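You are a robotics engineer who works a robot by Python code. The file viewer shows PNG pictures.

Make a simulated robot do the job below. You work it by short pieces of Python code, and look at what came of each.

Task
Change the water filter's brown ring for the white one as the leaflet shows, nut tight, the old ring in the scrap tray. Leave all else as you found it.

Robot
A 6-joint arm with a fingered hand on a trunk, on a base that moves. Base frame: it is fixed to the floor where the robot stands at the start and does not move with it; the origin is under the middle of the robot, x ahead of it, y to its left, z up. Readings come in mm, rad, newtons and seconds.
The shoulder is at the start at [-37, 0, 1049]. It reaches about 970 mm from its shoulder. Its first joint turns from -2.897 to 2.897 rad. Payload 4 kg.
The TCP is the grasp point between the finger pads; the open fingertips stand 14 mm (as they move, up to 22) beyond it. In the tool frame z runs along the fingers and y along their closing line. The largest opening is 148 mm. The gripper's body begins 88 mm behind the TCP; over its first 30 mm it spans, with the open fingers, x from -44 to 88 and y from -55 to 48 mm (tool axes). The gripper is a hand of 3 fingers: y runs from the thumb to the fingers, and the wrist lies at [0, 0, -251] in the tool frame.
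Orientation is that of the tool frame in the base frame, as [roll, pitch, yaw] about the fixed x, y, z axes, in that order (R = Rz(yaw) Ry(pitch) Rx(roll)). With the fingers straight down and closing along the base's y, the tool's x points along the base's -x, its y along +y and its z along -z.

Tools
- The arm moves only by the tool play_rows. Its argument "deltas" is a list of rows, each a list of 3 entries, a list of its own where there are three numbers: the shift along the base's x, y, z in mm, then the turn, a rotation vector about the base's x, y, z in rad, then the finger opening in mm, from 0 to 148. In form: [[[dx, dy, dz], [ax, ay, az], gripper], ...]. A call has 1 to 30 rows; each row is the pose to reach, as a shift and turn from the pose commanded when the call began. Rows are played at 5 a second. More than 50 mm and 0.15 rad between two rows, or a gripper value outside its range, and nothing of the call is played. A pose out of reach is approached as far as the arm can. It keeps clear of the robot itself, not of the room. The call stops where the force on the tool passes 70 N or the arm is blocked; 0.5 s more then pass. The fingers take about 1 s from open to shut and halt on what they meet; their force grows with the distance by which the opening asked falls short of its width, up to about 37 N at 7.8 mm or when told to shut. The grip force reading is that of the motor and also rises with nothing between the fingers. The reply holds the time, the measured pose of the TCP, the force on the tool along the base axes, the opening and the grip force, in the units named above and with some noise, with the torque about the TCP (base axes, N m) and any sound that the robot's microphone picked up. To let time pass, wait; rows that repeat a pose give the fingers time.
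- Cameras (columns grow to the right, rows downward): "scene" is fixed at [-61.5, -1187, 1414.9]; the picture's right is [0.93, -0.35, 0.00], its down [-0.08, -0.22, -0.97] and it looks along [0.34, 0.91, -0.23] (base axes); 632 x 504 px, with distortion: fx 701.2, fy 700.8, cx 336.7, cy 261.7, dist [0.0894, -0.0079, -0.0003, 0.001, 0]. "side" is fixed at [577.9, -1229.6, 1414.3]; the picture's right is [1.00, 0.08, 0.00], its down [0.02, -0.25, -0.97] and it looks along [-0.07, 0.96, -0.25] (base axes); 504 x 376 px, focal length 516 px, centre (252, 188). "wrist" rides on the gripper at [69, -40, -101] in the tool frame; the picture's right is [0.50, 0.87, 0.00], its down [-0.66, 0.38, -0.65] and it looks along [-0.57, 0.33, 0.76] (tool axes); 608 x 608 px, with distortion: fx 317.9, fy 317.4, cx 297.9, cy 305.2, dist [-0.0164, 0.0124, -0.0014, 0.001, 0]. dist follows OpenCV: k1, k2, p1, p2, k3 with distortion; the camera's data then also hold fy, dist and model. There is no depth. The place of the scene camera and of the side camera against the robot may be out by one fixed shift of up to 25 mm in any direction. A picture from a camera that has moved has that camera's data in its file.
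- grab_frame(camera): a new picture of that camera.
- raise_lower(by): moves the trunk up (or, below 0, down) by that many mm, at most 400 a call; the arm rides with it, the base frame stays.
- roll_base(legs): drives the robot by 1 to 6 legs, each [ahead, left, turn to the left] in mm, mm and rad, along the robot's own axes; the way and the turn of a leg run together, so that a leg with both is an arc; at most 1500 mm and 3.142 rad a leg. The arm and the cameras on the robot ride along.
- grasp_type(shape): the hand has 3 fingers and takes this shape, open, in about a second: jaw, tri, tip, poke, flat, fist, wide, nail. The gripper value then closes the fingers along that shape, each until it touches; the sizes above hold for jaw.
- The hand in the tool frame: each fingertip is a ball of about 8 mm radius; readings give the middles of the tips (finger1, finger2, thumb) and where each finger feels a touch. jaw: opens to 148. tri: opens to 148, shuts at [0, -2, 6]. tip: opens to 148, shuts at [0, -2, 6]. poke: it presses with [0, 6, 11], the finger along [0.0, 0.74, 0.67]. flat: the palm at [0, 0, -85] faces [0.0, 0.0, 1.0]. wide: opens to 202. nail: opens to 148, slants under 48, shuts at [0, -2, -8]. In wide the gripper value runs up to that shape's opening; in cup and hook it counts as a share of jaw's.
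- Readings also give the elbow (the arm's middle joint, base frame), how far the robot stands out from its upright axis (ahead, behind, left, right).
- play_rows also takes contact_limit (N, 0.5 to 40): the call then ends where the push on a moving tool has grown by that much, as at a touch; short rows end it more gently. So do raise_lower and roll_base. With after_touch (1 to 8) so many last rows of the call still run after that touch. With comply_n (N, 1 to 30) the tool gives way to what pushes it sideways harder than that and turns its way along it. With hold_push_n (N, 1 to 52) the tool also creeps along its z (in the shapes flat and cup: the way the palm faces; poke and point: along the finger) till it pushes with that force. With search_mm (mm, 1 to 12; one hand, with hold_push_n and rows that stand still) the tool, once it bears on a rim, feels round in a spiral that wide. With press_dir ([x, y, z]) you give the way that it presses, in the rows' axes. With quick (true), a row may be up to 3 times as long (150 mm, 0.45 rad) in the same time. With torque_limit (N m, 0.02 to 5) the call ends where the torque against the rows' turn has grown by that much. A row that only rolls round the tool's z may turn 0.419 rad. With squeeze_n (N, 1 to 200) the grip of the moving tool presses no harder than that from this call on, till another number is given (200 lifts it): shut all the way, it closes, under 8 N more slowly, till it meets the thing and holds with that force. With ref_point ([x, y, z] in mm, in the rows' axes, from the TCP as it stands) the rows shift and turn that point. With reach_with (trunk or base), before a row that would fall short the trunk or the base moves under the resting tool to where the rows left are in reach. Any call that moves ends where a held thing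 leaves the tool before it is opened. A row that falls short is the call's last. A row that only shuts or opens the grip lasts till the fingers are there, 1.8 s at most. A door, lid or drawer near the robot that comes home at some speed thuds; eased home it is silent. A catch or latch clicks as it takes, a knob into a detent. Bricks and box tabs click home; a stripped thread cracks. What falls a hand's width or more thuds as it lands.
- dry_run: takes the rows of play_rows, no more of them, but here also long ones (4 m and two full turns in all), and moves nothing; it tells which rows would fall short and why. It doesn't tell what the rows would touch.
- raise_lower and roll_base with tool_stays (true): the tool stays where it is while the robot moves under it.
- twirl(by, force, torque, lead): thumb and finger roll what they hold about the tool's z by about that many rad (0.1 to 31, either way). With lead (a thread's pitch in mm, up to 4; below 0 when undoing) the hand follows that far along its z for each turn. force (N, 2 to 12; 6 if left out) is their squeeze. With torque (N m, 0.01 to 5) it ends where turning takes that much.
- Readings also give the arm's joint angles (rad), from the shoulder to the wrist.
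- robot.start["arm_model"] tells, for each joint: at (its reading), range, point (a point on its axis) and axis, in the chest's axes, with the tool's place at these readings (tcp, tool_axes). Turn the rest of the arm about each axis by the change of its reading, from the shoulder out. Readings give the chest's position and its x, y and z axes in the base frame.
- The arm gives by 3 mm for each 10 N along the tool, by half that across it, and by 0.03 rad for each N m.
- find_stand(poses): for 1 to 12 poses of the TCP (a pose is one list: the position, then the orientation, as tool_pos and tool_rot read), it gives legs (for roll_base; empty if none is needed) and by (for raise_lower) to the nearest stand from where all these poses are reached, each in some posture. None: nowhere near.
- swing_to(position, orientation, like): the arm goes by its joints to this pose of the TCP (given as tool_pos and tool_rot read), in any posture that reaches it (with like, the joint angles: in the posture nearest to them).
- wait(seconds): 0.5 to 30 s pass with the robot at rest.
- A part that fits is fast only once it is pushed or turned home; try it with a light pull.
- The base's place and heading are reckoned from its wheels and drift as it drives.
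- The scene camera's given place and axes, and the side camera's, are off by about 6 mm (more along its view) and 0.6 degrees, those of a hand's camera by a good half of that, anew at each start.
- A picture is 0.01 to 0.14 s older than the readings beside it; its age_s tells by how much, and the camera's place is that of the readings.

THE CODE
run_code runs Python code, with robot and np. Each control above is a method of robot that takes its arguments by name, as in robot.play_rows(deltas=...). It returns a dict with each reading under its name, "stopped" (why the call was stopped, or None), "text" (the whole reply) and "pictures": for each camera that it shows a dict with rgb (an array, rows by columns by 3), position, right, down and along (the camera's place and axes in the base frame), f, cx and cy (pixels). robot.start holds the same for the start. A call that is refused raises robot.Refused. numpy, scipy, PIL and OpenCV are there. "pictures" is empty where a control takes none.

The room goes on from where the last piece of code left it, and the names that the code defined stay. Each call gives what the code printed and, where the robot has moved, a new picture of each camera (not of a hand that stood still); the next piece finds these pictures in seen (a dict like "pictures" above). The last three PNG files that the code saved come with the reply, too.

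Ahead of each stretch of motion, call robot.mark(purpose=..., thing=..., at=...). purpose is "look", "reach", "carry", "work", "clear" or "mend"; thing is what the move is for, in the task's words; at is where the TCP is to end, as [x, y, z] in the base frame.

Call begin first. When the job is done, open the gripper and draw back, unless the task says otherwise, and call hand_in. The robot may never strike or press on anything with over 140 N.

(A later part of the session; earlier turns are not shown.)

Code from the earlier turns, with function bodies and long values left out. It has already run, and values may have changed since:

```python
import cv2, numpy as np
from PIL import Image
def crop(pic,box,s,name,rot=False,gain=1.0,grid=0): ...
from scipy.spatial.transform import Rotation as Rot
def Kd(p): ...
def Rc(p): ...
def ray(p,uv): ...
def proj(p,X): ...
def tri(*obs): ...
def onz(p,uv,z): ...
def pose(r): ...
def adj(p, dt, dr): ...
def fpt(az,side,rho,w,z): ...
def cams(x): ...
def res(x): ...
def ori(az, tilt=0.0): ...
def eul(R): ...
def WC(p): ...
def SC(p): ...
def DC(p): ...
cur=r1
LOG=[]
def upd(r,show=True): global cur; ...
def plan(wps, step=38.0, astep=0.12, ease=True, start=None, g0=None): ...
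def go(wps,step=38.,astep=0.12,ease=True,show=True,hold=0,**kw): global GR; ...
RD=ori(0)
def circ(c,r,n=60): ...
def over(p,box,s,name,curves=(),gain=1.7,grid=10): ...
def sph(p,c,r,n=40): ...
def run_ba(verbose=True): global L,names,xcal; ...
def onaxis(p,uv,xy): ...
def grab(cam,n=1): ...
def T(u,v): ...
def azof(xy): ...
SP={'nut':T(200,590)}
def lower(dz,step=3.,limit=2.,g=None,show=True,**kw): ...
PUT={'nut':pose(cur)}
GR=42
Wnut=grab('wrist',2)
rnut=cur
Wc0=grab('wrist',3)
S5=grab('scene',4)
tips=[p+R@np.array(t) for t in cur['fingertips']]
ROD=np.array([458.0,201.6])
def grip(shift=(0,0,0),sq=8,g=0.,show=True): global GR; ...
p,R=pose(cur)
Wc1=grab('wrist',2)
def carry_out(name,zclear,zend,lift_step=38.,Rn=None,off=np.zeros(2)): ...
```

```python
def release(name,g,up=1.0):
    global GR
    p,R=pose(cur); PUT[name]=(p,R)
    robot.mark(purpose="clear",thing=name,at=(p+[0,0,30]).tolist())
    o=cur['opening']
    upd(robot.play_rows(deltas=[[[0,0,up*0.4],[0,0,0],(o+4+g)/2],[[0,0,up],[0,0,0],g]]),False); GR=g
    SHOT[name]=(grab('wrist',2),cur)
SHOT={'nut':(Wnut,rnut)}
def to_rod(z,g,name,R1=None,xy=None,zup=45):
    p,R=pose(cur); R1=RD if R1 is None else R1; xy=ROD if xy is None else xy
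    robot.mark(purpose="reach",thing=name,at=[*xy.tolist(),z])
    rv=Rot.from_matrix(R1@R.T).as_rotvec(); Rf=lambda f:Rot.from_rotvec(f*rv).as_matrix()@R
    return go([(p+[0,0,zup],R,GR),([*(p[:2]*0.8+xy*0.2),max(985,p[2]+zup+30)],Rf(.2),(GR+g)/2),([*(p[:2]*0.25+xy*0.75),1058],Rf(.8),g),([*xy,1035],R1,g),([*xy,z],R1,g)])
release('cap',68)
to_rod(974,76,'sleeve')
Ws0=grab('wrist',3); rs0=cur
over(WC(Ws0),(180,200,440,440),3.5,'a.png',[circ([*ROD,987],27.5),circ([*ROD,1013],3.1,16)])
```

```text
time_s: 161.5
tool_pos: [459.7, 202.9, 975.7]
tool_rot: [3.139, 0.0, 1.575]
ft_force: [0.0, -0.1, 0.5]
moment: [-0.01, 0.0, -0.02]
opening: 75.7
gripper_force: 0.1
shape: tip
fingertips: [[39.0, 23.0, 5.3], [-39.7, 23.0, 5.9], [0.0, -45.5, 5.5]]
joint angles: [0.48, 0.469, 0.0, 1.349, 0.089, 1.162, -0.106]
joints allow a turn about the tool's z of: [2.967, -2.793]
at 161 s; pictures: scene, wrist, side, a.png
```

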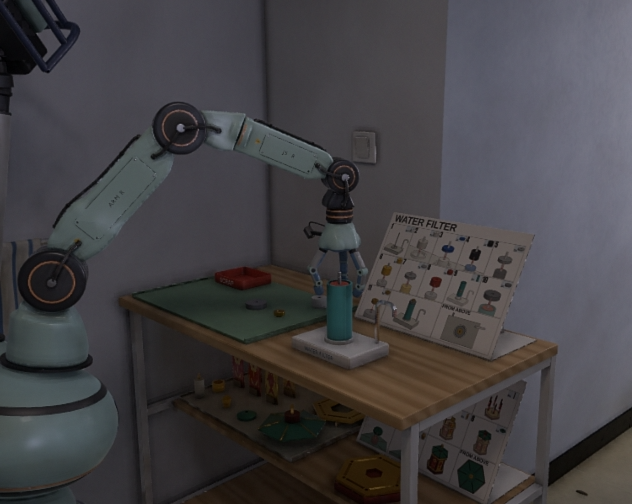

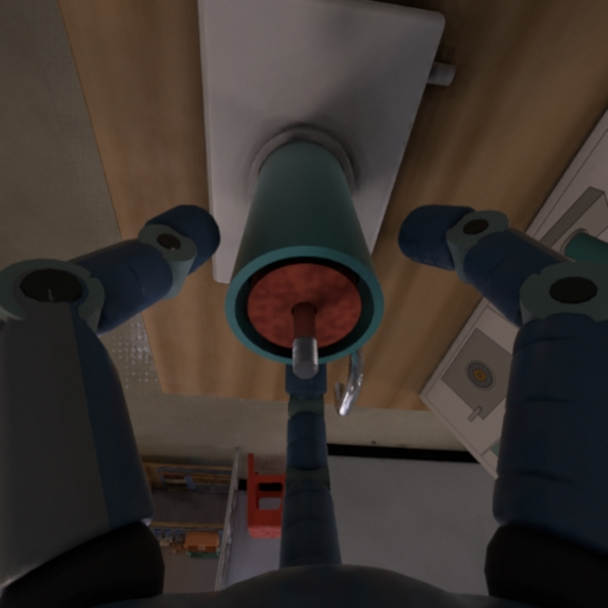

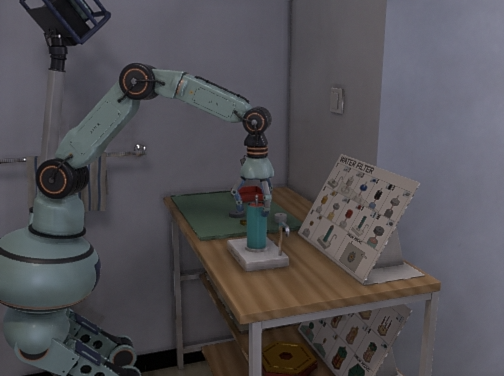

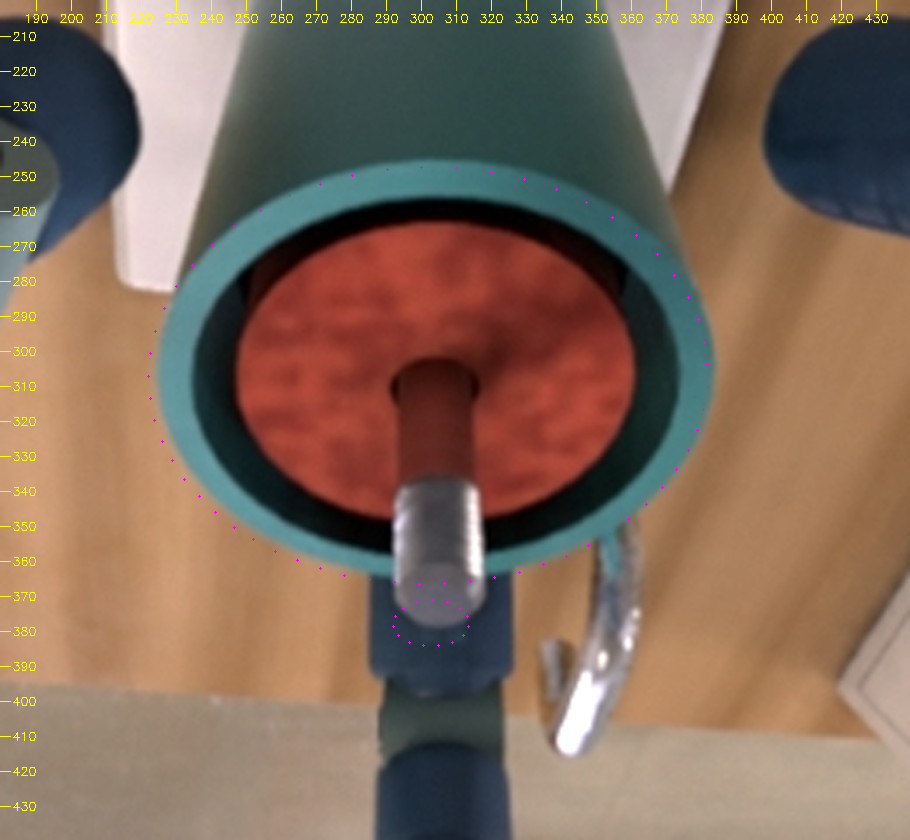

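```python
p,R=pose(cur)
grip([-1.0,-1.0,-1.0],12)
rs1=cur; Ws1=grab('wrist',2)
p,R=pose(cur)
print(robot.dry_run(deltas=[[[0,0,175],[0,0,0],0]])['text'])
robot.mark(purpose="carry",thing="sleeve",at=[*SP['sleeve'].tolist(),952])
rows=[[[0,0,z],[0,0,0],0] for z in (4,12,26,44,64,84,104,124,144,162,175)]
upd(robot.play_rows(deltas=rows))
S6=grab('scene',8);D6=grab('side',8);Ws2=grab('wrist',3);rs2=cur
over(SC(S6),(305,195,375,355),6.5,'a.png',[],gain=1.9);over(DC(D6),(230,140,285,260),8,'b.png',[],gain=1.7)
```

```text
time_s: 163.3
tool_pos: [458.9, 201.5, 974.5]
tool_rot: [3.139, 0.0, 1.575]
ft_force: [0.7, 0.4, -0.1]
moment: [0.02, 0.03, -0.03]
opening: 52.6
gripper_force: 12.8
shape: tip
fingertips: [[29.8, 18.7, 6.4], [-28.4, 17.9, 4.9], [0.1, -33.6, 5.3]]
touch: [[26.0, 14.6, 6.2], [-24.9, 14.7, 5.0], [-0.3, -27.3, 5.4]]
joint angles: [0.483, 0.466, 0.0, 1.356, 0.091, 1.157, -0.112]
joints allow a turn about the tool's z of: [2.967, -2.793]
every row is in reach
fingertips at the last pose, as now bent (base frame): [[476.0, 230.0, 1143.0], [476.0, 171.0, 1144.0], [425.0, 200.0, 1144.0]]
time_s: 166.0
tool_pos: [456.4, 199.9, 1147.9]
tool_rot: [3.139, 0.0, 1.575]
ft_force: [0.0, -1.3, -0.7]
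moment: [-0.02, 0.0, 0.01]
opening: 52.5
gripper_force: 12.0
shape: tip
fingertips: [[29.8, 18.7, 6.4], [-29.3, 17.3, 5.6], [0.2, -33.2, 6.1]]
touch: [[25.7, 14.4, 6.0], [-25.0, 14.5, 4.7], [-0.2, -27.7, 5.9]]
joint angles: [0.515, 0.421, 0.0, 0.934, 0.087, 1.627, -0.101]
joints allow a turn about the tool's z of: [2.967, -2.793]
at 166 s; pictures: scene, wrist, side, a.png, b.png
```

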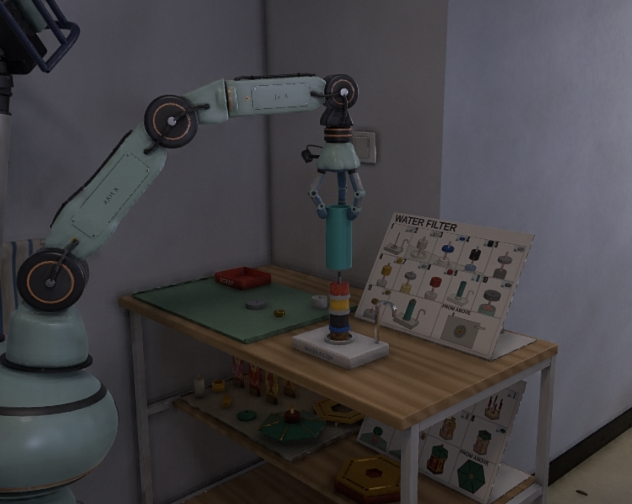

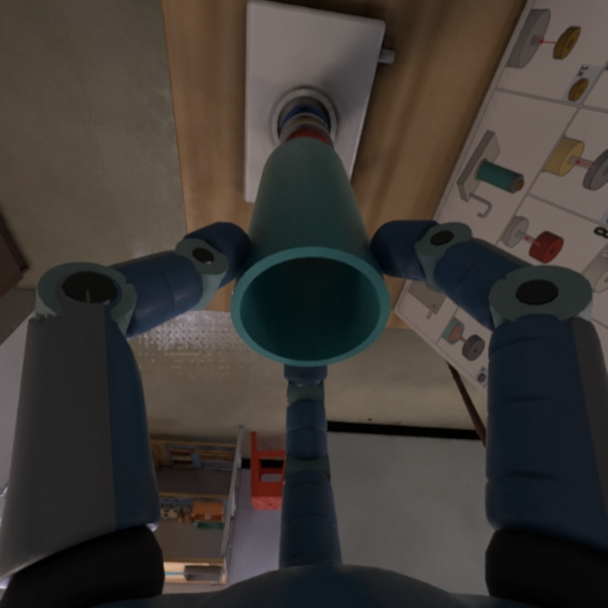

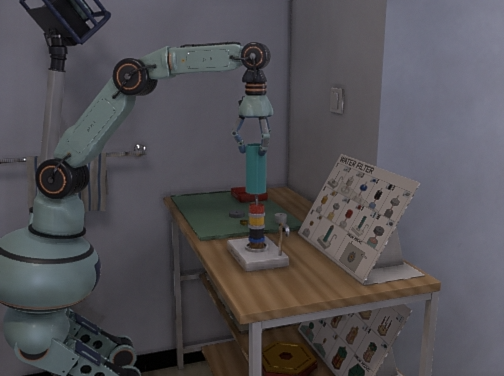

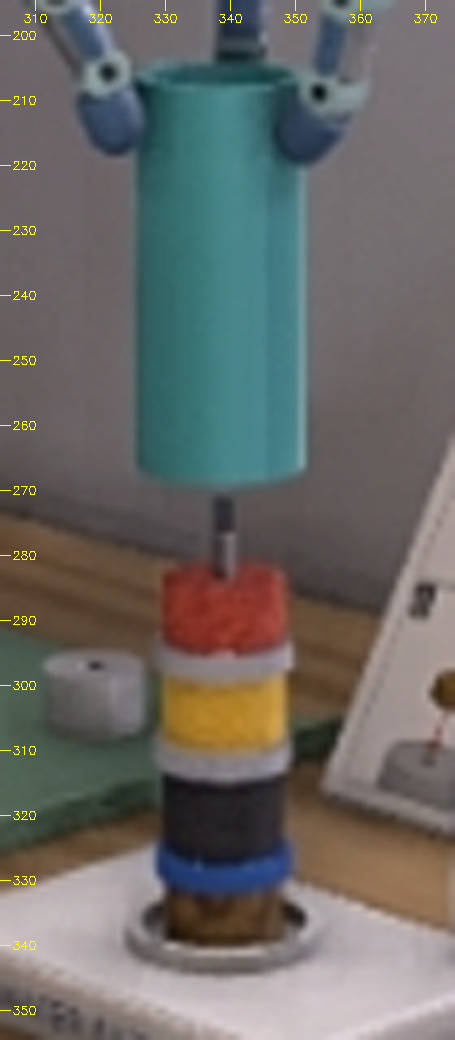

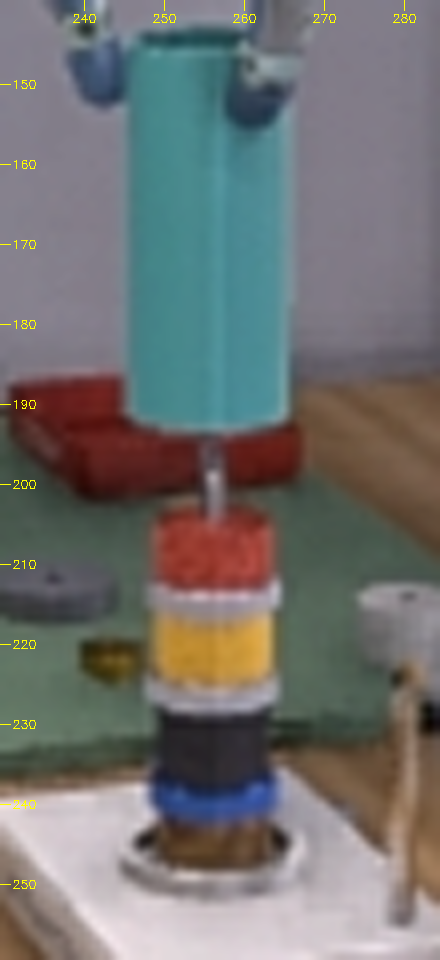

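```python
p,R=pose(cur); xy=SP['sleeve']; Rn=ori(azof(xy))
Rm=Rot.from_rotvec(0.6*Rot.from_matrix(Rn@R.T).as_rotvec()).as_matrix()@R
go([([*(0.88*p[:2]+0.12*xy),1152],Rot.from_rotvec(0.1*Rot.from_matrix(Rn@R.T).as_rotvec()).as_matrix()@R,0),([*(0.4*p[:2]+0.6*xy+[25,15]),1090],Rm,0),([*xy,995],Rn,0),([*xy,961],Rn,0)])
lower(14,2.5,2.5)
S7=grab('scene',10);D7=grab('side',10)
S=SC(S7);c=np.array(S['position'][:2])-ROD;c/=np.linalg.norm(c)
s=14;box=(315,262,365,348)
crop(S7,box,s,'a.png',gain=1.9,grid=10);im=np.array(Image.open('a.png'))
for z in range(845,1016,5):
    for rr,col,dx in ((20,(255,0,255),0),):
        uv=(proj(S,[*(ROD+c*rr),z])[0]-box[:2]+0.5)*s
        cv2.line(im,(int(uv[0])-8,int(uv[1])),(int(uv[0])+8,int(uv[1])),col,1)
        if z%10==0: cv2.putText(im,str(z),(int(uv[0])+180,int(uv[1])+4),0,0.5,(0,255,255),1)
Image.fromarray(im).save('a.png')
```

```text
time_s: 170.9
tool_pos: [178.4, 720.4, 961.4]
tool_rot: [-3.138, 0.007, 2.563]
ft_force: [0.3, -0.1, -0.9]
moment: [-0.03, 0.01, 0.0]
opening: 52.3
gripper_force: 12.1
shape: tip
fingertips: [[30.8, 17.1, 6.3], [-28.7, 17.2, 5.4], [0.2, -33.2, 6.1]]
touch: [[26.5, 14.7, 6.3], [-24.6, 14.1, 5.6], [0.9, -28.0, 5.9]]
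joint angles: [-0.656, 0.487, 0.0, 1.391, -0.129, 1.127, 0.117]
joints allow a turn about the tool's z of: [2.793, -3.142]
time_s: 172.4
tool_pos: [178.5, 718.9, 953.8]
tool_rot: [-3.138, 0.007, 2.563]
ft_force: [0.2, -0.5, 0.5]
moment: [0.0, 0.01, -0.03]
opening: 52.6
gripper_force: 11.6
shape: tip
fingertips: [[30.8, 17.1, 6.3], [-29.9, 17.0, 6.1], [0.2, -33.2, 6.1]]
touch: [[25.4, 14.1, 6.1], [-24.9, 13.5, 6.6], [-0.2, -27.7, 5.9]]
joint angles: [-0.654, 0.492, 0.0, 1.401, -0.129, 1.11, 0.117]
joints allow a turn about the tool's z of: [2.793, -3.142]
stopped in row 5: the force on the tool changed by as much as was asked; the commanded pose now lies on the row's line, as far along as the tool got
at 172 s; pictures: scene, wrist, side, a.png
```

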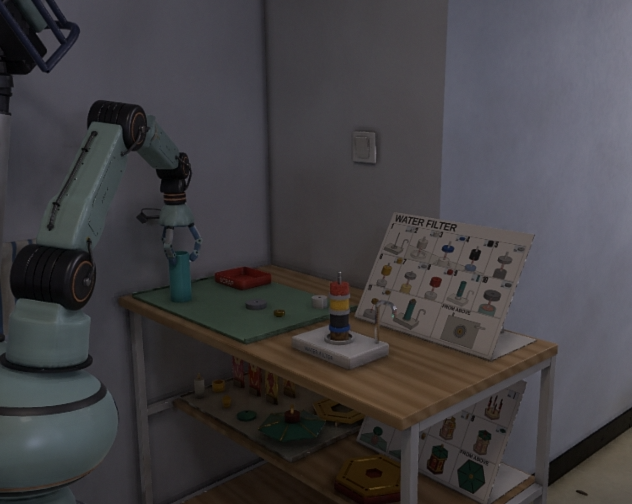

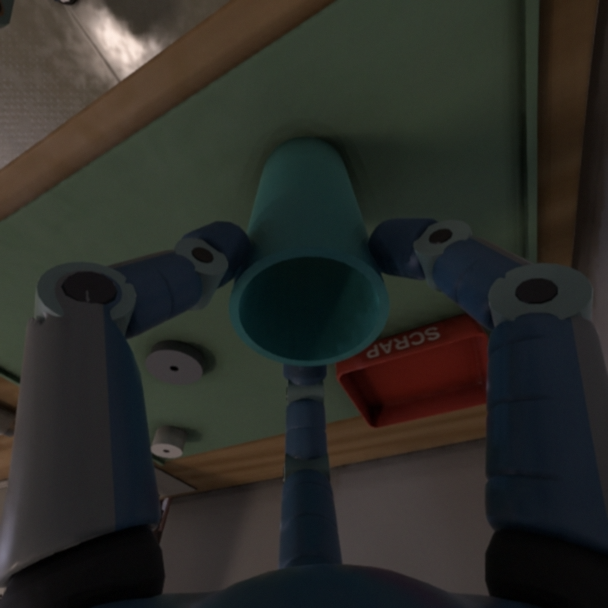

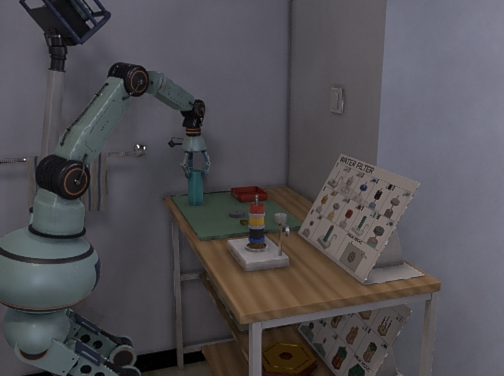

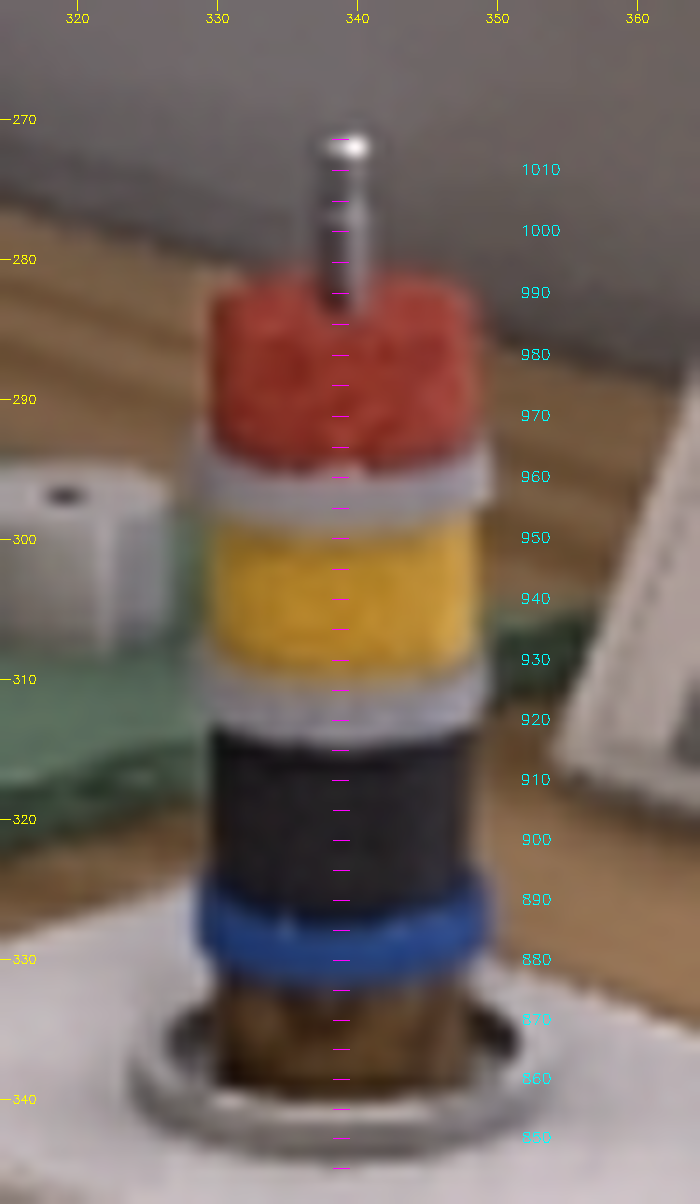

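```python
release('sleeve',72,0.5)
to_rod(984,58,'red ring',xy=ROD+[-0.6,-0.8])
p,R=pose(cur)
grip([*(ROD+[0.2,0]-p[:2]),984-p[2]],7)
GRAB={'red':cur}
w=grab('wrist',2)
over(WC(w),(200,210,420,420),4,'a.png',[circ([*ROD,987],20),circ([*ROD,1012],3.1,16)])
```

```text
time_s: 178.5
tool_pos: [461.7, 201.4, 986.8]
tool_rot: [-3.142, -0.007, 1.57]
ft_force: [-0.3, -0.3, 0.2]
moment: [-0.01, -0.01, 0.02]
opening: 57.9
gripper_force: 0.0
shape: tip
fingertips: [[31.8, 19.4, 5.5], [-32.8, 19.1, 5.8], [0.5, -36.9, 5.5]]
joint angles: [0.487, 0.469, 0.0, 1.319, 0.098, 1.196, -0.11]
joints allow a turn about the tool's z of: [2.967, -2.793]
time_s: 180.3
tool_pos: [456.8, 202.7, 982.9]
tool_rot: [-3.142, -0.007, 1.57]
ft_force: [-0.5, 0.2, -1.1]
moment: [0.01, -0.01, 0.0]
opening: 35.1
gripper_force: 6.8
shape: tip
fingertips: [[23.4, 13.2, 6.5], [-24.4, 14.5, 5.7], [-0.1, -24.0, 5.8]]
touch: [[17.2, 10.3, 6.8], [-19.6, 10.5, 5.9], [-0.8, -18.4, 6.1]]
joint angles: [0.487, 0.459, 0.0, 1.349, 0.098, 1.178, -0.112]
joints allow a turn about the tool's z of: [2.967, -2.793]
at 180 s; pictures: scene, wrist, side, a.png
```

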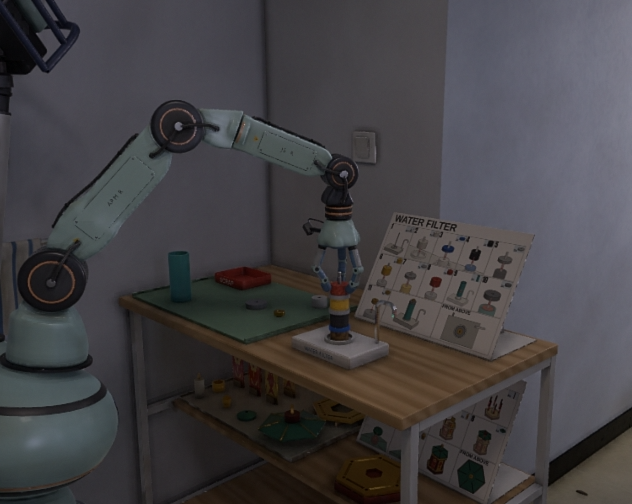

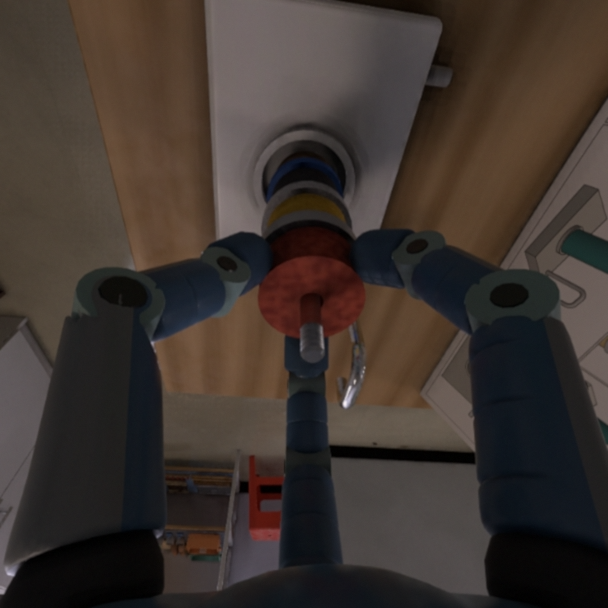

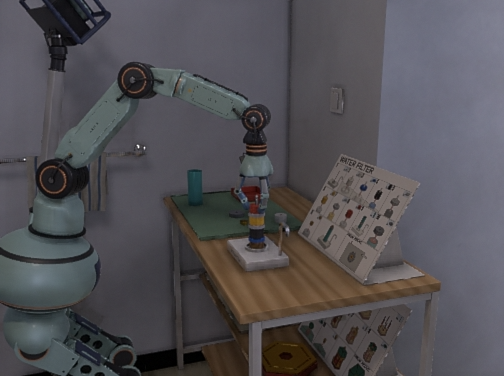

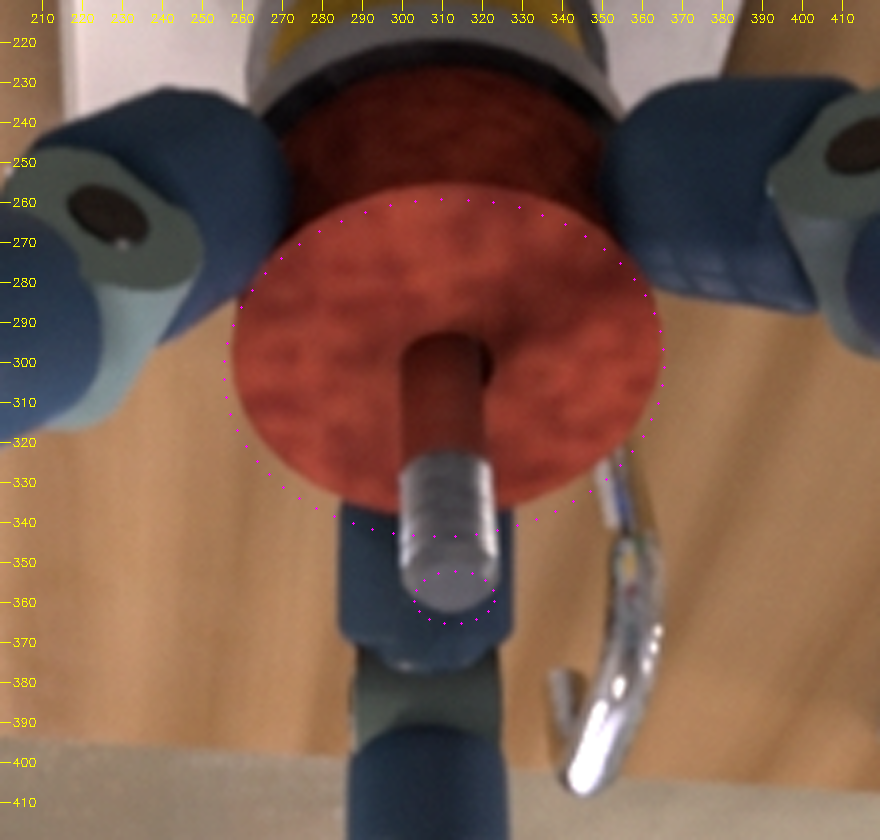

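```python
robot.mark(purpose="carry",thing="red ring",at=[*SP['red'].tolist(),851])
carry_out('red',1046,859)
lower(14,2.5,2.)
```

```text
time_s: 184.6
tool_pos: [232.6, 582.4, 859.3]
tool_rot: [-3.141, 0.0, 2.334]
ft_force: [0.2, -0.1, -0.1]
moment: [0.02, -0.02, 0.01]
opening: 35.7
gripper_force: 7.1
shape: tip
fingertips: [[21.9, 13.8, 4.5], [-23.5, 14.6, 6.0], [-0.1, -24.0, 5.8]]
touch: [[16.9, 9.6, 5.5], [-20.6, 9.7, 6.4], [-0.7, -19.7, 5.6]]
joint angles: [-0.393, 0.426, 0.0, 1.801, -0.101, 0.754, 0.105]
joints allow a turn about the tool's z of: [2.793, -3.142]
time_s: 186.3
tool_pos: [232.9, 583.8, 848.8]
tool_rot: [-3.141, 0.0, 2.334]
ft_force: [-0.8, 0.0, 0.6]
moment: [-0.01, 0.03, -0.01]
opening: 35.8
gripper_force: 6.8
shape: tip
fingertips: [[22.5, 11.4, 5.8], [-23.5, 14.6, 6.0], [-0.1, -24.0, 5.8]]
touch: [[17.4, 9.2, 6.3], [-19.9, 10.2, 6.1], [-0.6, -18.7, 6.2]]
joint angles: [-0.393, 0.445, 0.0, 1.801, -0.103, 0.735, 0.108]
joints allow a turn about the tool's z of: [2.793, -3.142]
stopped in row 6: the force on the tool changed by as much as was asked; the commanded pose now lies on the row's line, as far along as the tool got
at 186 s; pictures: scene, wrist, side
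```

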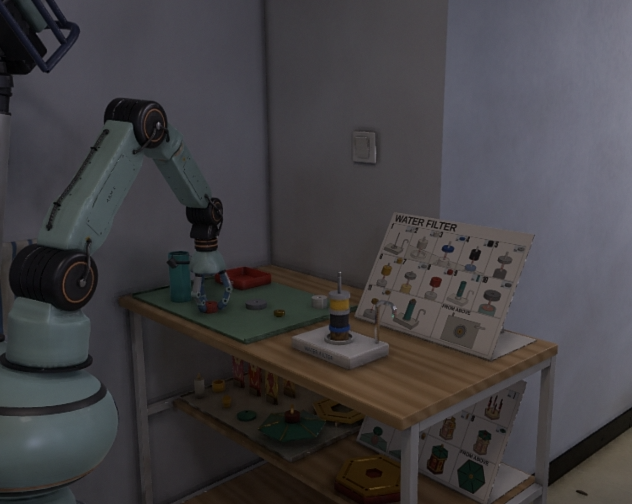

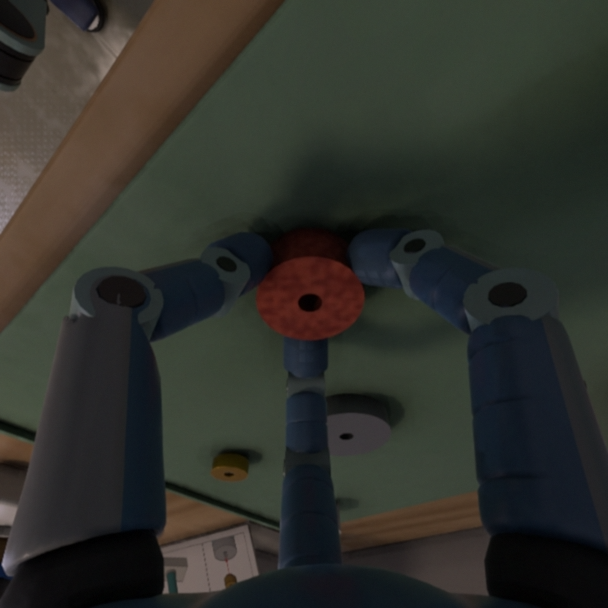

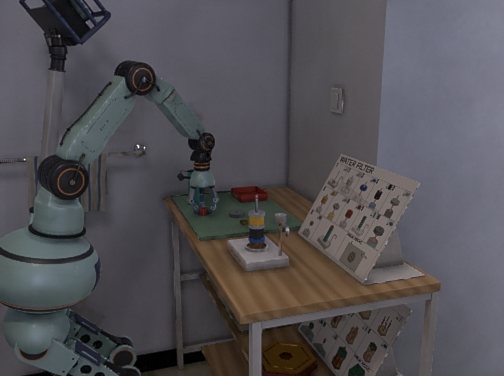

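```python
release('red',54,0.5)
to_rod(972,64,'upper grey disc',xy=ROD+[-1.5,-0.5])
w=grab('wrist',3); s_=grab('scene',4)
p,R=pose(cur); tips=[p+R@np.array(t) for t in cur['fingertips']]
over(WC(w),(200,200,420,420),4,'a.png',[circ([*ROD,961],22.5),circ([*ROD,952],22.5),circ([*ROD,1012],3.1,16)])
over(SC(s_),(305,255,375,325),12,'b.png',[tips])
```

```text
time_s: 191.7
tool_pos: [455.2, 200.2, 973.0]
tool_rot: [3.139, 0.002, 1.576]
ft_force: [-0.3, -0.4, -0.6]
moment: [-0.04, 0.02, -0.03]
opening: 63.0
gripper_force: 0.1
shape: tip
fingertips: [[35.2, 20.0, 6.1], [-33.6, 20.3, 5.8], [0.0, -39.3, 5.7]]
joint angles: [0.482, 0.459, 0.0, 1.375, 0.087, 1.147, -0.108]
joints allow a turn about the tool's z of: [2.967, -2.793]
at 192 s; pictures: scene, wrist, side, a.png, b.png
```

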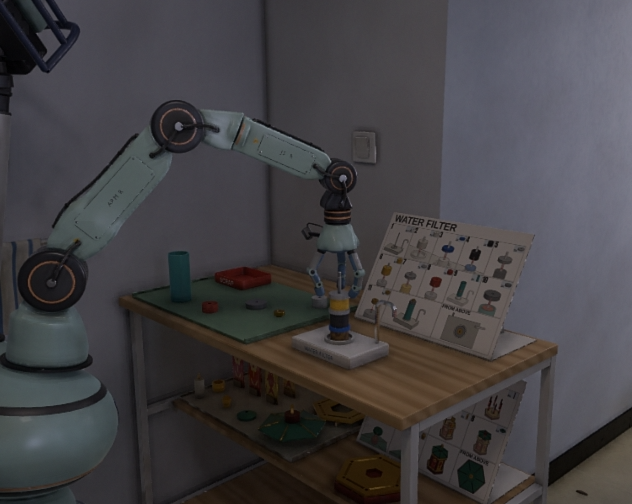

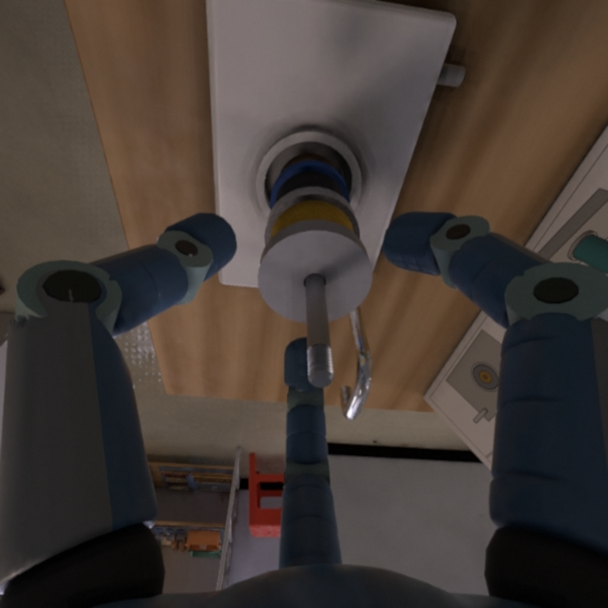

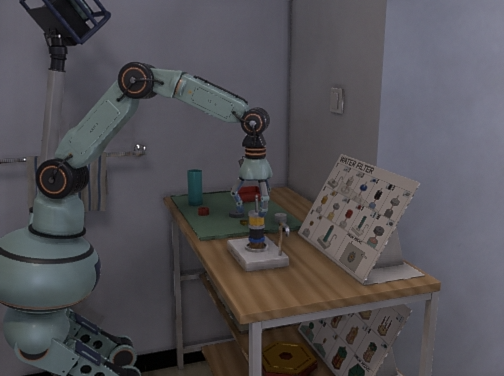

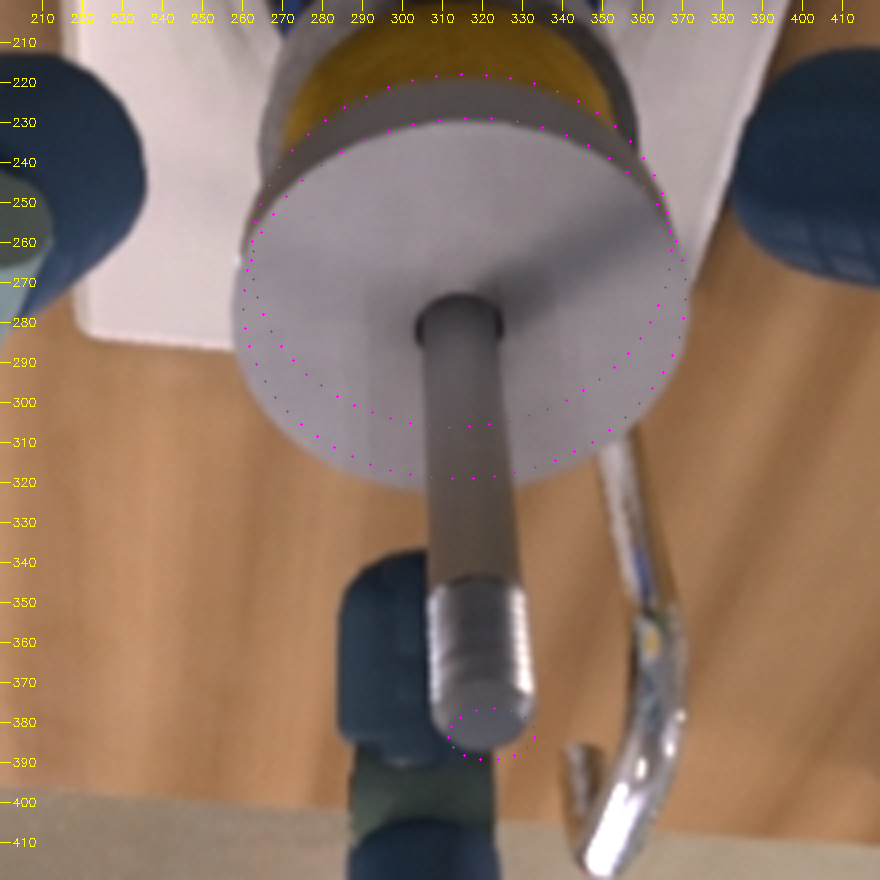

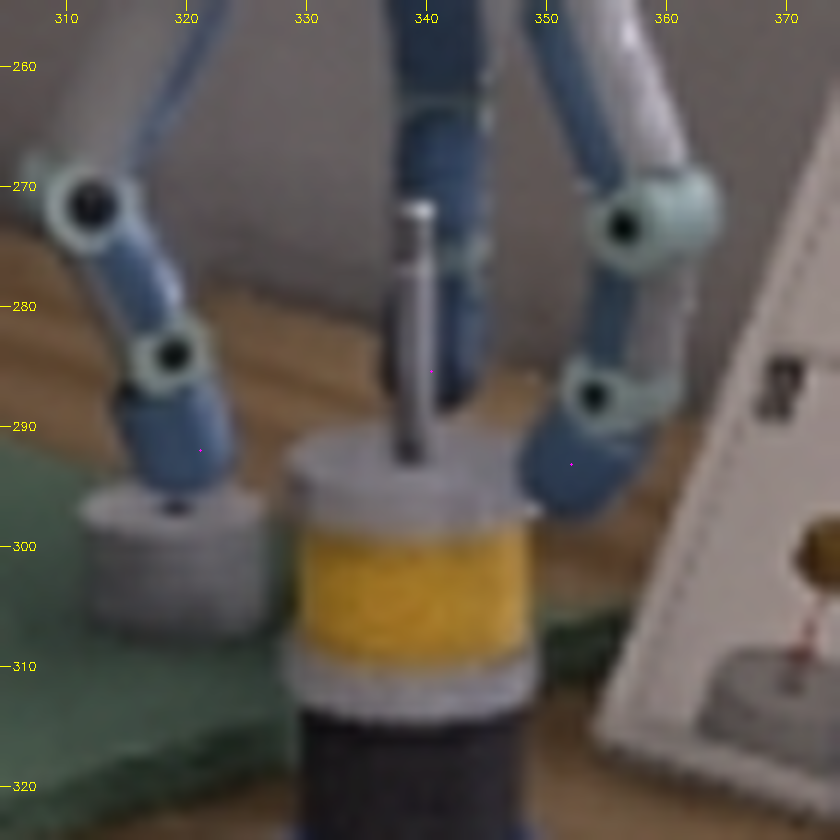

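```python
p,R=pose(cur)
grip([2.4,1.1,963.5-p[2]],7)
GRAB['grey7']=cur
w=grab('wrist',2)
over(WC(w),(200,200,420,420),4,'a.png',[circ([*ROD,962],23),circ([*ROD,953],23)])
def holepos(name,z):
    w,rr=SHOT[name]; crop(w,(240,230,380,370),6,'b.png',gain=2,grid=10)
holepos('red',0); print(PUT['red'][0],SHOT['red'][1]['tool_pos'])
```

```text
time_s: 193.2
tool_pos: [458.8, 201.9, 963.7]
tool_rot: [3.137, 0.002, 1.576]
ft_force: [0.1, 0.4, 0.4]
moment: [-0.02, 0.04, -0.01]
opening: 41.7
gripper_force: 6.9
shape: tip
fingertips: [[24.3, 14.3, 6.5], [-26.5, 16.3, 6.8], [-0.4, -26.5, 5.9]]
touch: [[19.7, 11.7, 6.7], [-21.9, 11.7, 6.4], [-0.9, -23.0, 6.1]]
joint angles: [0.478, 0.475, 0.0, 1.374, 0.087, 1.131, -0.105]
joints allow a turn about the tool's z of: [2.967, -2.793]
[232.9 583.8 848.8] [232.5, 585.0, 849.3]
at 193 s; pictures: scene, wrist, side, a.png, b.png
```

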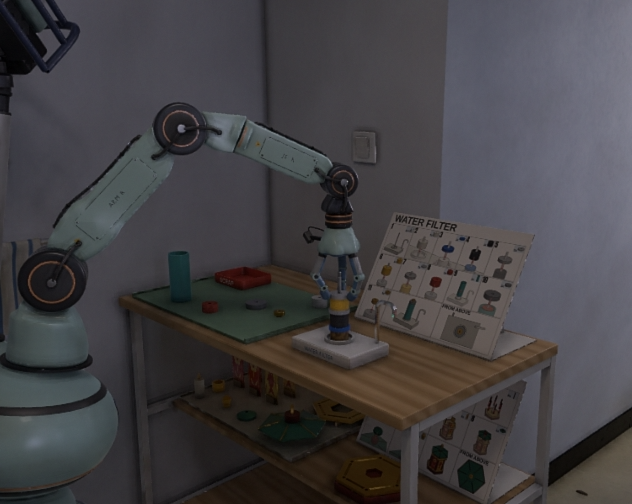

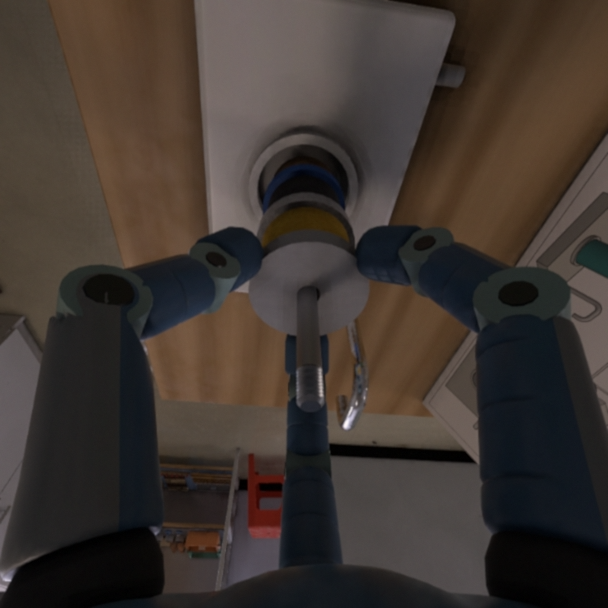

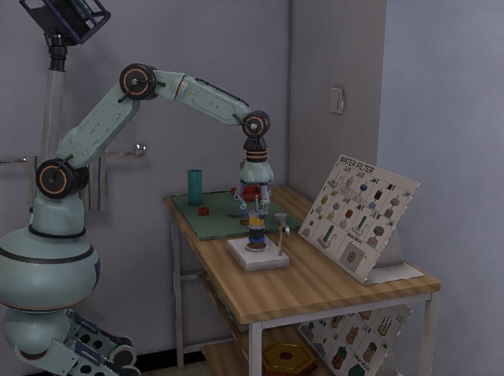

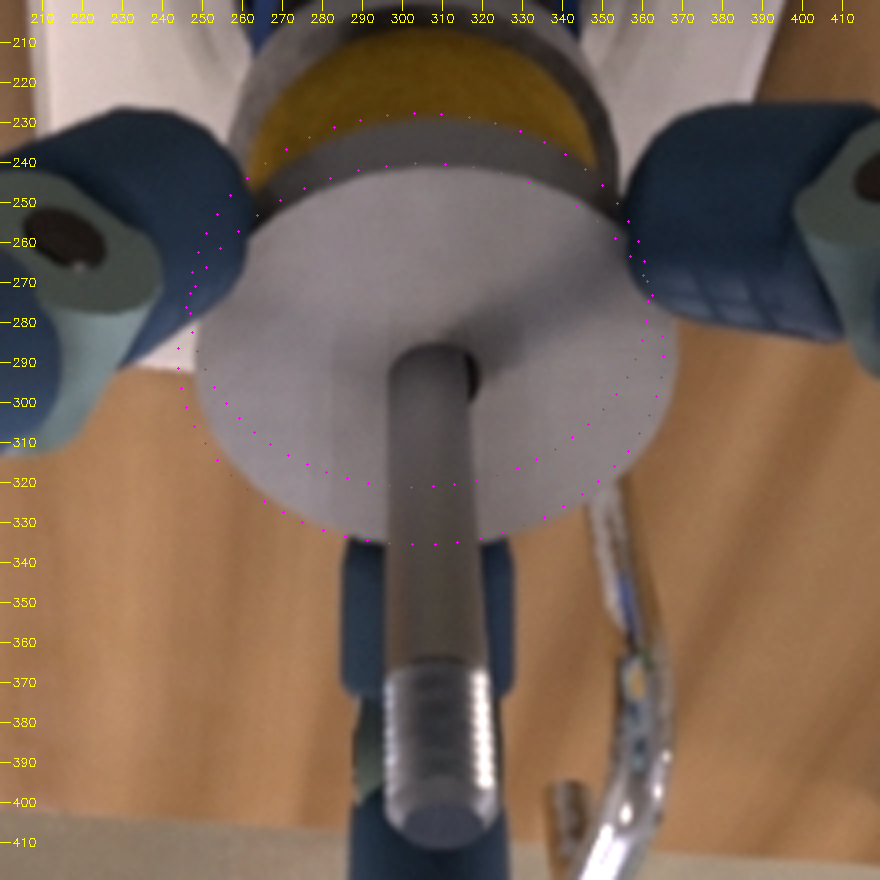

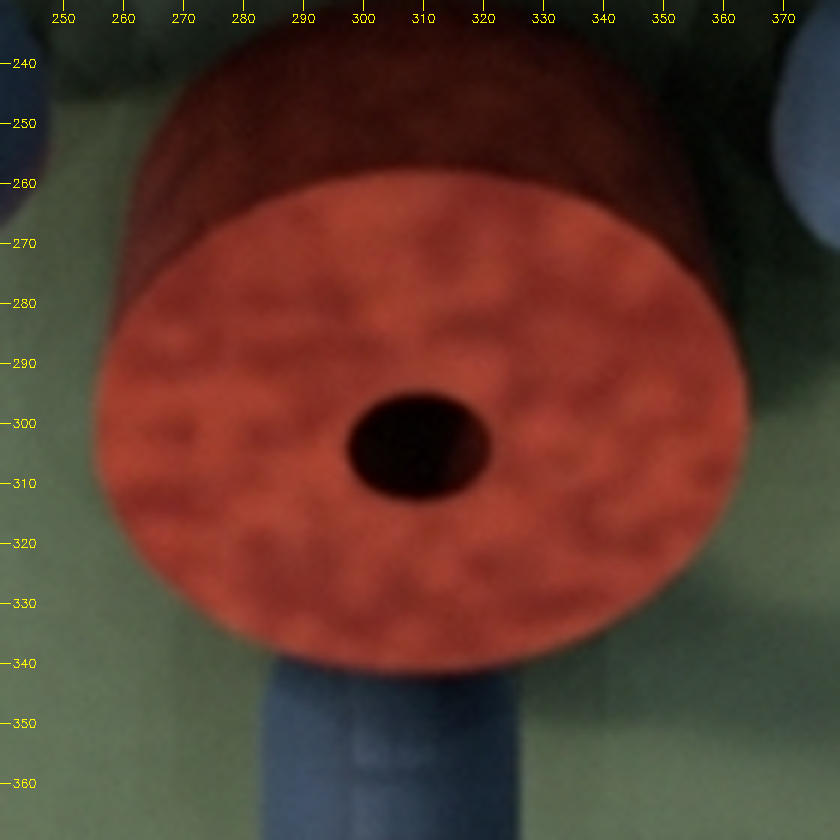

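```python
SP['grey7']=np.array([232.8,584.3])
robot.mark(purpose="carry",thing="upper grey disc",at=[*SP['grey7'].tolist(),864])
carry_out('grey7',1036,873)
def settle(xy,dz,step=2.5,limit=2.,show=True,**kw):
    p,R=pose(cur); d=np.array(xy)-p[:2]; n=int(np.ceil(dz/step))
    rows=[[[*(d*min(1,(i+1)/2)).tolist(),-dz*(i+1)/n],[0,0,0],GR] for i in range(n)]
    return upd(robot.play_rows(deltas=rows,contact_limit=limit,**kw),show)
settle(SP['grey7'],15)
s_=grab('scene',4); crop(s_,(170,270,260,330),9,'a.png',gain=2)
```

```text
time_s: 197.5
tool_pos: [234.7, 582.1, 873.4]
tool_rot: [-3.14, 0.002, 2.333]
ft_force: [0.7, 0.3, -0.4]
moment: [0.01, 0.0, 0.0]
opening: 41.3
gripper_force: 7.2
shape: tip
fingertips: [[23.6, 13.8, 4.6], [-26.5, 16.0, 6.4], [-0.4, -26.5, 5.9]]
touch: [[20.2, 11.2, 4.5], [-21.4, 12.0, 6.2], [-1.5, -23.8, 6.7]]
joint angles: [-0.391, 0.403, 0.0, 1.791, -0.099, 0.785, 0.099]
joints allow a turn about the tool's z of: [2.793, -2.967]
time_s: 199.1
tool_pos: [232.0, 587.2, 863.4]
tool_rot: [-3.141, 0.002, 2.333]
ft_force: [0.4, 0.7, 0.9]
moment: [0.02, -0.05, 0.02]
opening: 41.3
gripper_force: 7.3
shape: tip
fingertips: [[23.6, 13.2, 5.4], [-26.5, 16.0, 6.4], [-0.4, -26.5, 5.9]]
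touch: [[18.7, 11.4, 5.5], [-21.8, 11.3, 6.3], [-1.2, -23.4, 6.2]]
joint angles: [-0.401, 0.424, 0.0, 1.792, -0.105, 0.763, 0.113]
joints allow a turn about the tool's z of: [2.793, -3.142]
stopped in row 6: the force on the tool changed by as much as was asked; the commanded pose now lies on the row's line, as far along as the tool got
at 199 s; pictures: scene, wrist, side, a.png
```

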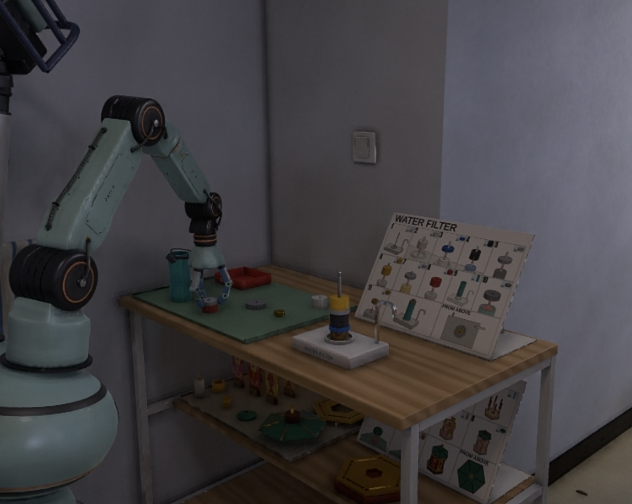

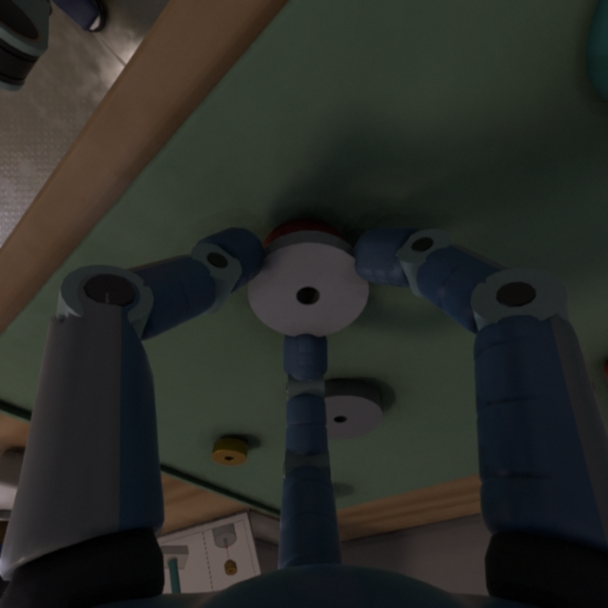

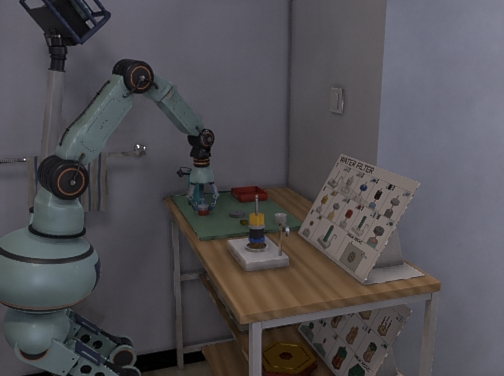

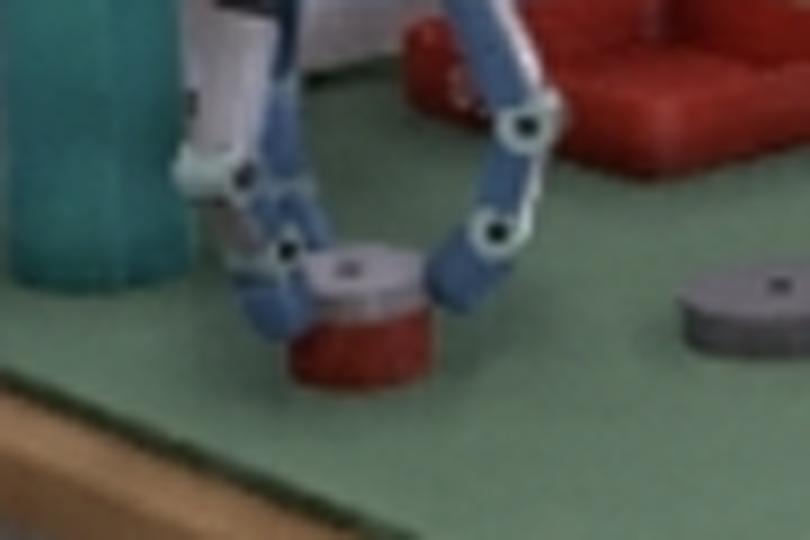

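```python
release('grey7',60,0.5)
to_rod(958,58,'yellow ring')
AM=robot.start['arm_model']
def fk(q,cp,ca):
    Rr=np.eye(3);t=np.zeros(3)
    for i in range(7):
        ax=np.array(AM['axis'][i],float)
        if np.linalg.norm(ax)<.5: continue
        Ri=Rot.from_rotvec(ax/np.linalg.norm(ax)*(q[i]-AM['at'][i])).as_matrix(); c=np.array(AM['point'][i])
        t=t+Rr@(c-Ri@c); Rr=Rr@Ri
    C=np.array(ca).T
    return np.array(cp)+C@(Rr@np.array(AM['tcp'])+t)
cp=np.mean([l['chest position'] for l in LOG],0);ca=np.mean([l['chest axes'] for l in LOG],0)
print(np.std([l['chest position'] for l in LOG],0))
for l in LOG: print(l['time_s'],np.array(l['tool_pos']),np.array(l['tool_pos'])-fk(l['joint angles'],cp,ca),np.array(l['chest position'])-cp)
w=grab('wrist',3)
over(WC(w),(200,200,420,440),4,'a.png',[circ([*ROD,953],20),circ([*ROD,1011],3.1,16)])
```

```text
time_s: 204.7
tool_pos: [460.0, 203.2, 959.9]
tool_rot: [-3.14, 0.001, 1.57]
ft_force: [-1.3, 0.4, -0.7]
moment: [0.0, -0.01, -0.02]
opening: 57.2
gripper_force: 0.1
shape: tip
fingertips: [[33.5, 19.1, 5.9], [-33.6, 19.2, 6.0], [0.1, -36.9, 6.1]]
joint angles: [0.476, 0.487, 0.0, 1.363, 0.089, 1.134, -0.099]
joints allow a turn about the tool's z of: [2.967, -2.793]
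[0.07 0.03 0.  ]
4.1 [ 322.   343.6 1134.7] [0.72 1.56 0.35] [-0.    0.01 -0.  ]
7.9 [ 459.2  199.8 1055.5] [-0.11  0.62  1.16] [-0.    0.01 -0.  ]
9.0 [ 459.9  201.9 1013.7] [ 0.14  0.52 -0.42] [ 0.2  -0.09 -0.  ]
45.1 [ 457.5  200.9 1016.9] [-1.6  -0.17  1.23] [-0.    0.01 -0.  ]
107.9 [ 458.1  201.8 1018.9] [-1.36  1.3   0.37] [-0.    0.01 -0.  ]
137.5 [ 458.3  200.8 1024.4] [-0.7  -0.96  1.04] [-0.    0.01 -0.  ]
143.2 [396.1 478.7 854.4] [-0.11  0.59 -0.24] [-0.    0.01 -0.  ]
144.9 [395.4 478.2 843.9] [-0.92  0.35  0.54] [-0.1  -0.09 -0.  ]
146.4 [395.8 477.4 846.4] [-1.05  0.67  0.74] [-0.    0.01 -0.  ]
149.6 [ 458.8  204.  1000.3] [-0.96  0.1   0.46] [-0.1   0.01 -0.  ]
151.1 [457.7 201.5 999.8] [-1.41  0.53 -0.8 ] [ 0.1   0.01 -0.  ]
154.8 [359.  575.8 850.4] [-0.68 -0.04 -0.43] [-0.    0.01 -0.  ]
156.3 [358.6 576.6 843.9] [-1.39  0.09 -0.39] [-0.    0.01 -0.  ]
157.6 [358.1 576.8 845.1] [-0.25 -0.03  0.77] [-0.    0.01 -0.  ]
161.5 [459.7 202.9 975.7] [-1.16  0.31  0.46] [-0.1   0.01 -0.  ]
163.3 [458.9 201.5 974.5] [-0.94  0.23 -0.3 ] [-0.    0.01 -0.  ]
166.0 [ 456.4  199.9 1147.9] [-0.45  1.06  0.8 ] [ 0.2   0.01 -0.  ]
170.9 [178.4 720.4 961.4] [-0.92  0.    1.08] [-0.    0.01 -0.  ]
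172.4 [178.5 718.9 953.8] [-1.08 -1.44 -0.27] [-0.1  -0.09 -0.  ]
173.8 [178.4 718.4 954.2] [-0.52 -0.82  0.27] [-0.    0.01 -0.  ]
178.5 [461.7 201.4 986.8] [-1.19 -0.16  1.26] [-0.    0.01 -0.  ]
180.3 [456.8 202.7 982.9] [-0.86  1.27  1.54] [-0.    0.01 -0.  ]
184.6 [232.6 582.4 859.3] [ 0.06 -0.24  0.13] [-0.    0.01 -0.  ]
186.3 [232.9 583.8 848.8] [ 0.06 -0.11 -0.81] [-0.    0.01 -0.  ]
187.7 [232.5 585.  849.3] [-1.06  0.18  0.93] [-0.    0.01 -0.  ]
191.7 [455.2 200.2 973. ] [-0.83 -0.72  0.47] [ 0.1   0.01 -0.  ]
193.2 [458.8 201.9 963.7] [-0.35 -0.27  0.28] [-0.    0.01 -0.  ]
197.5 [234.7 582.1 873.4] [-0.19  0.26  0.08] [-0.    0.01 -0.  ]
199.1 [232.  587.2 863.4] [-0.12  0.52  0.58] [-0.1   0.01 -0.  ]
200.4 [230.9 586.5 862.8] [-0.57  0.68  0.07] [-0.    0.01 -0.  ]
204.7 [460.  203.2 959.9] [-1.42 -0.2  -0.06] [-0.1   0.01 -0.  ]
at 205 s; pictures: scene, wrist, side, a.png
```

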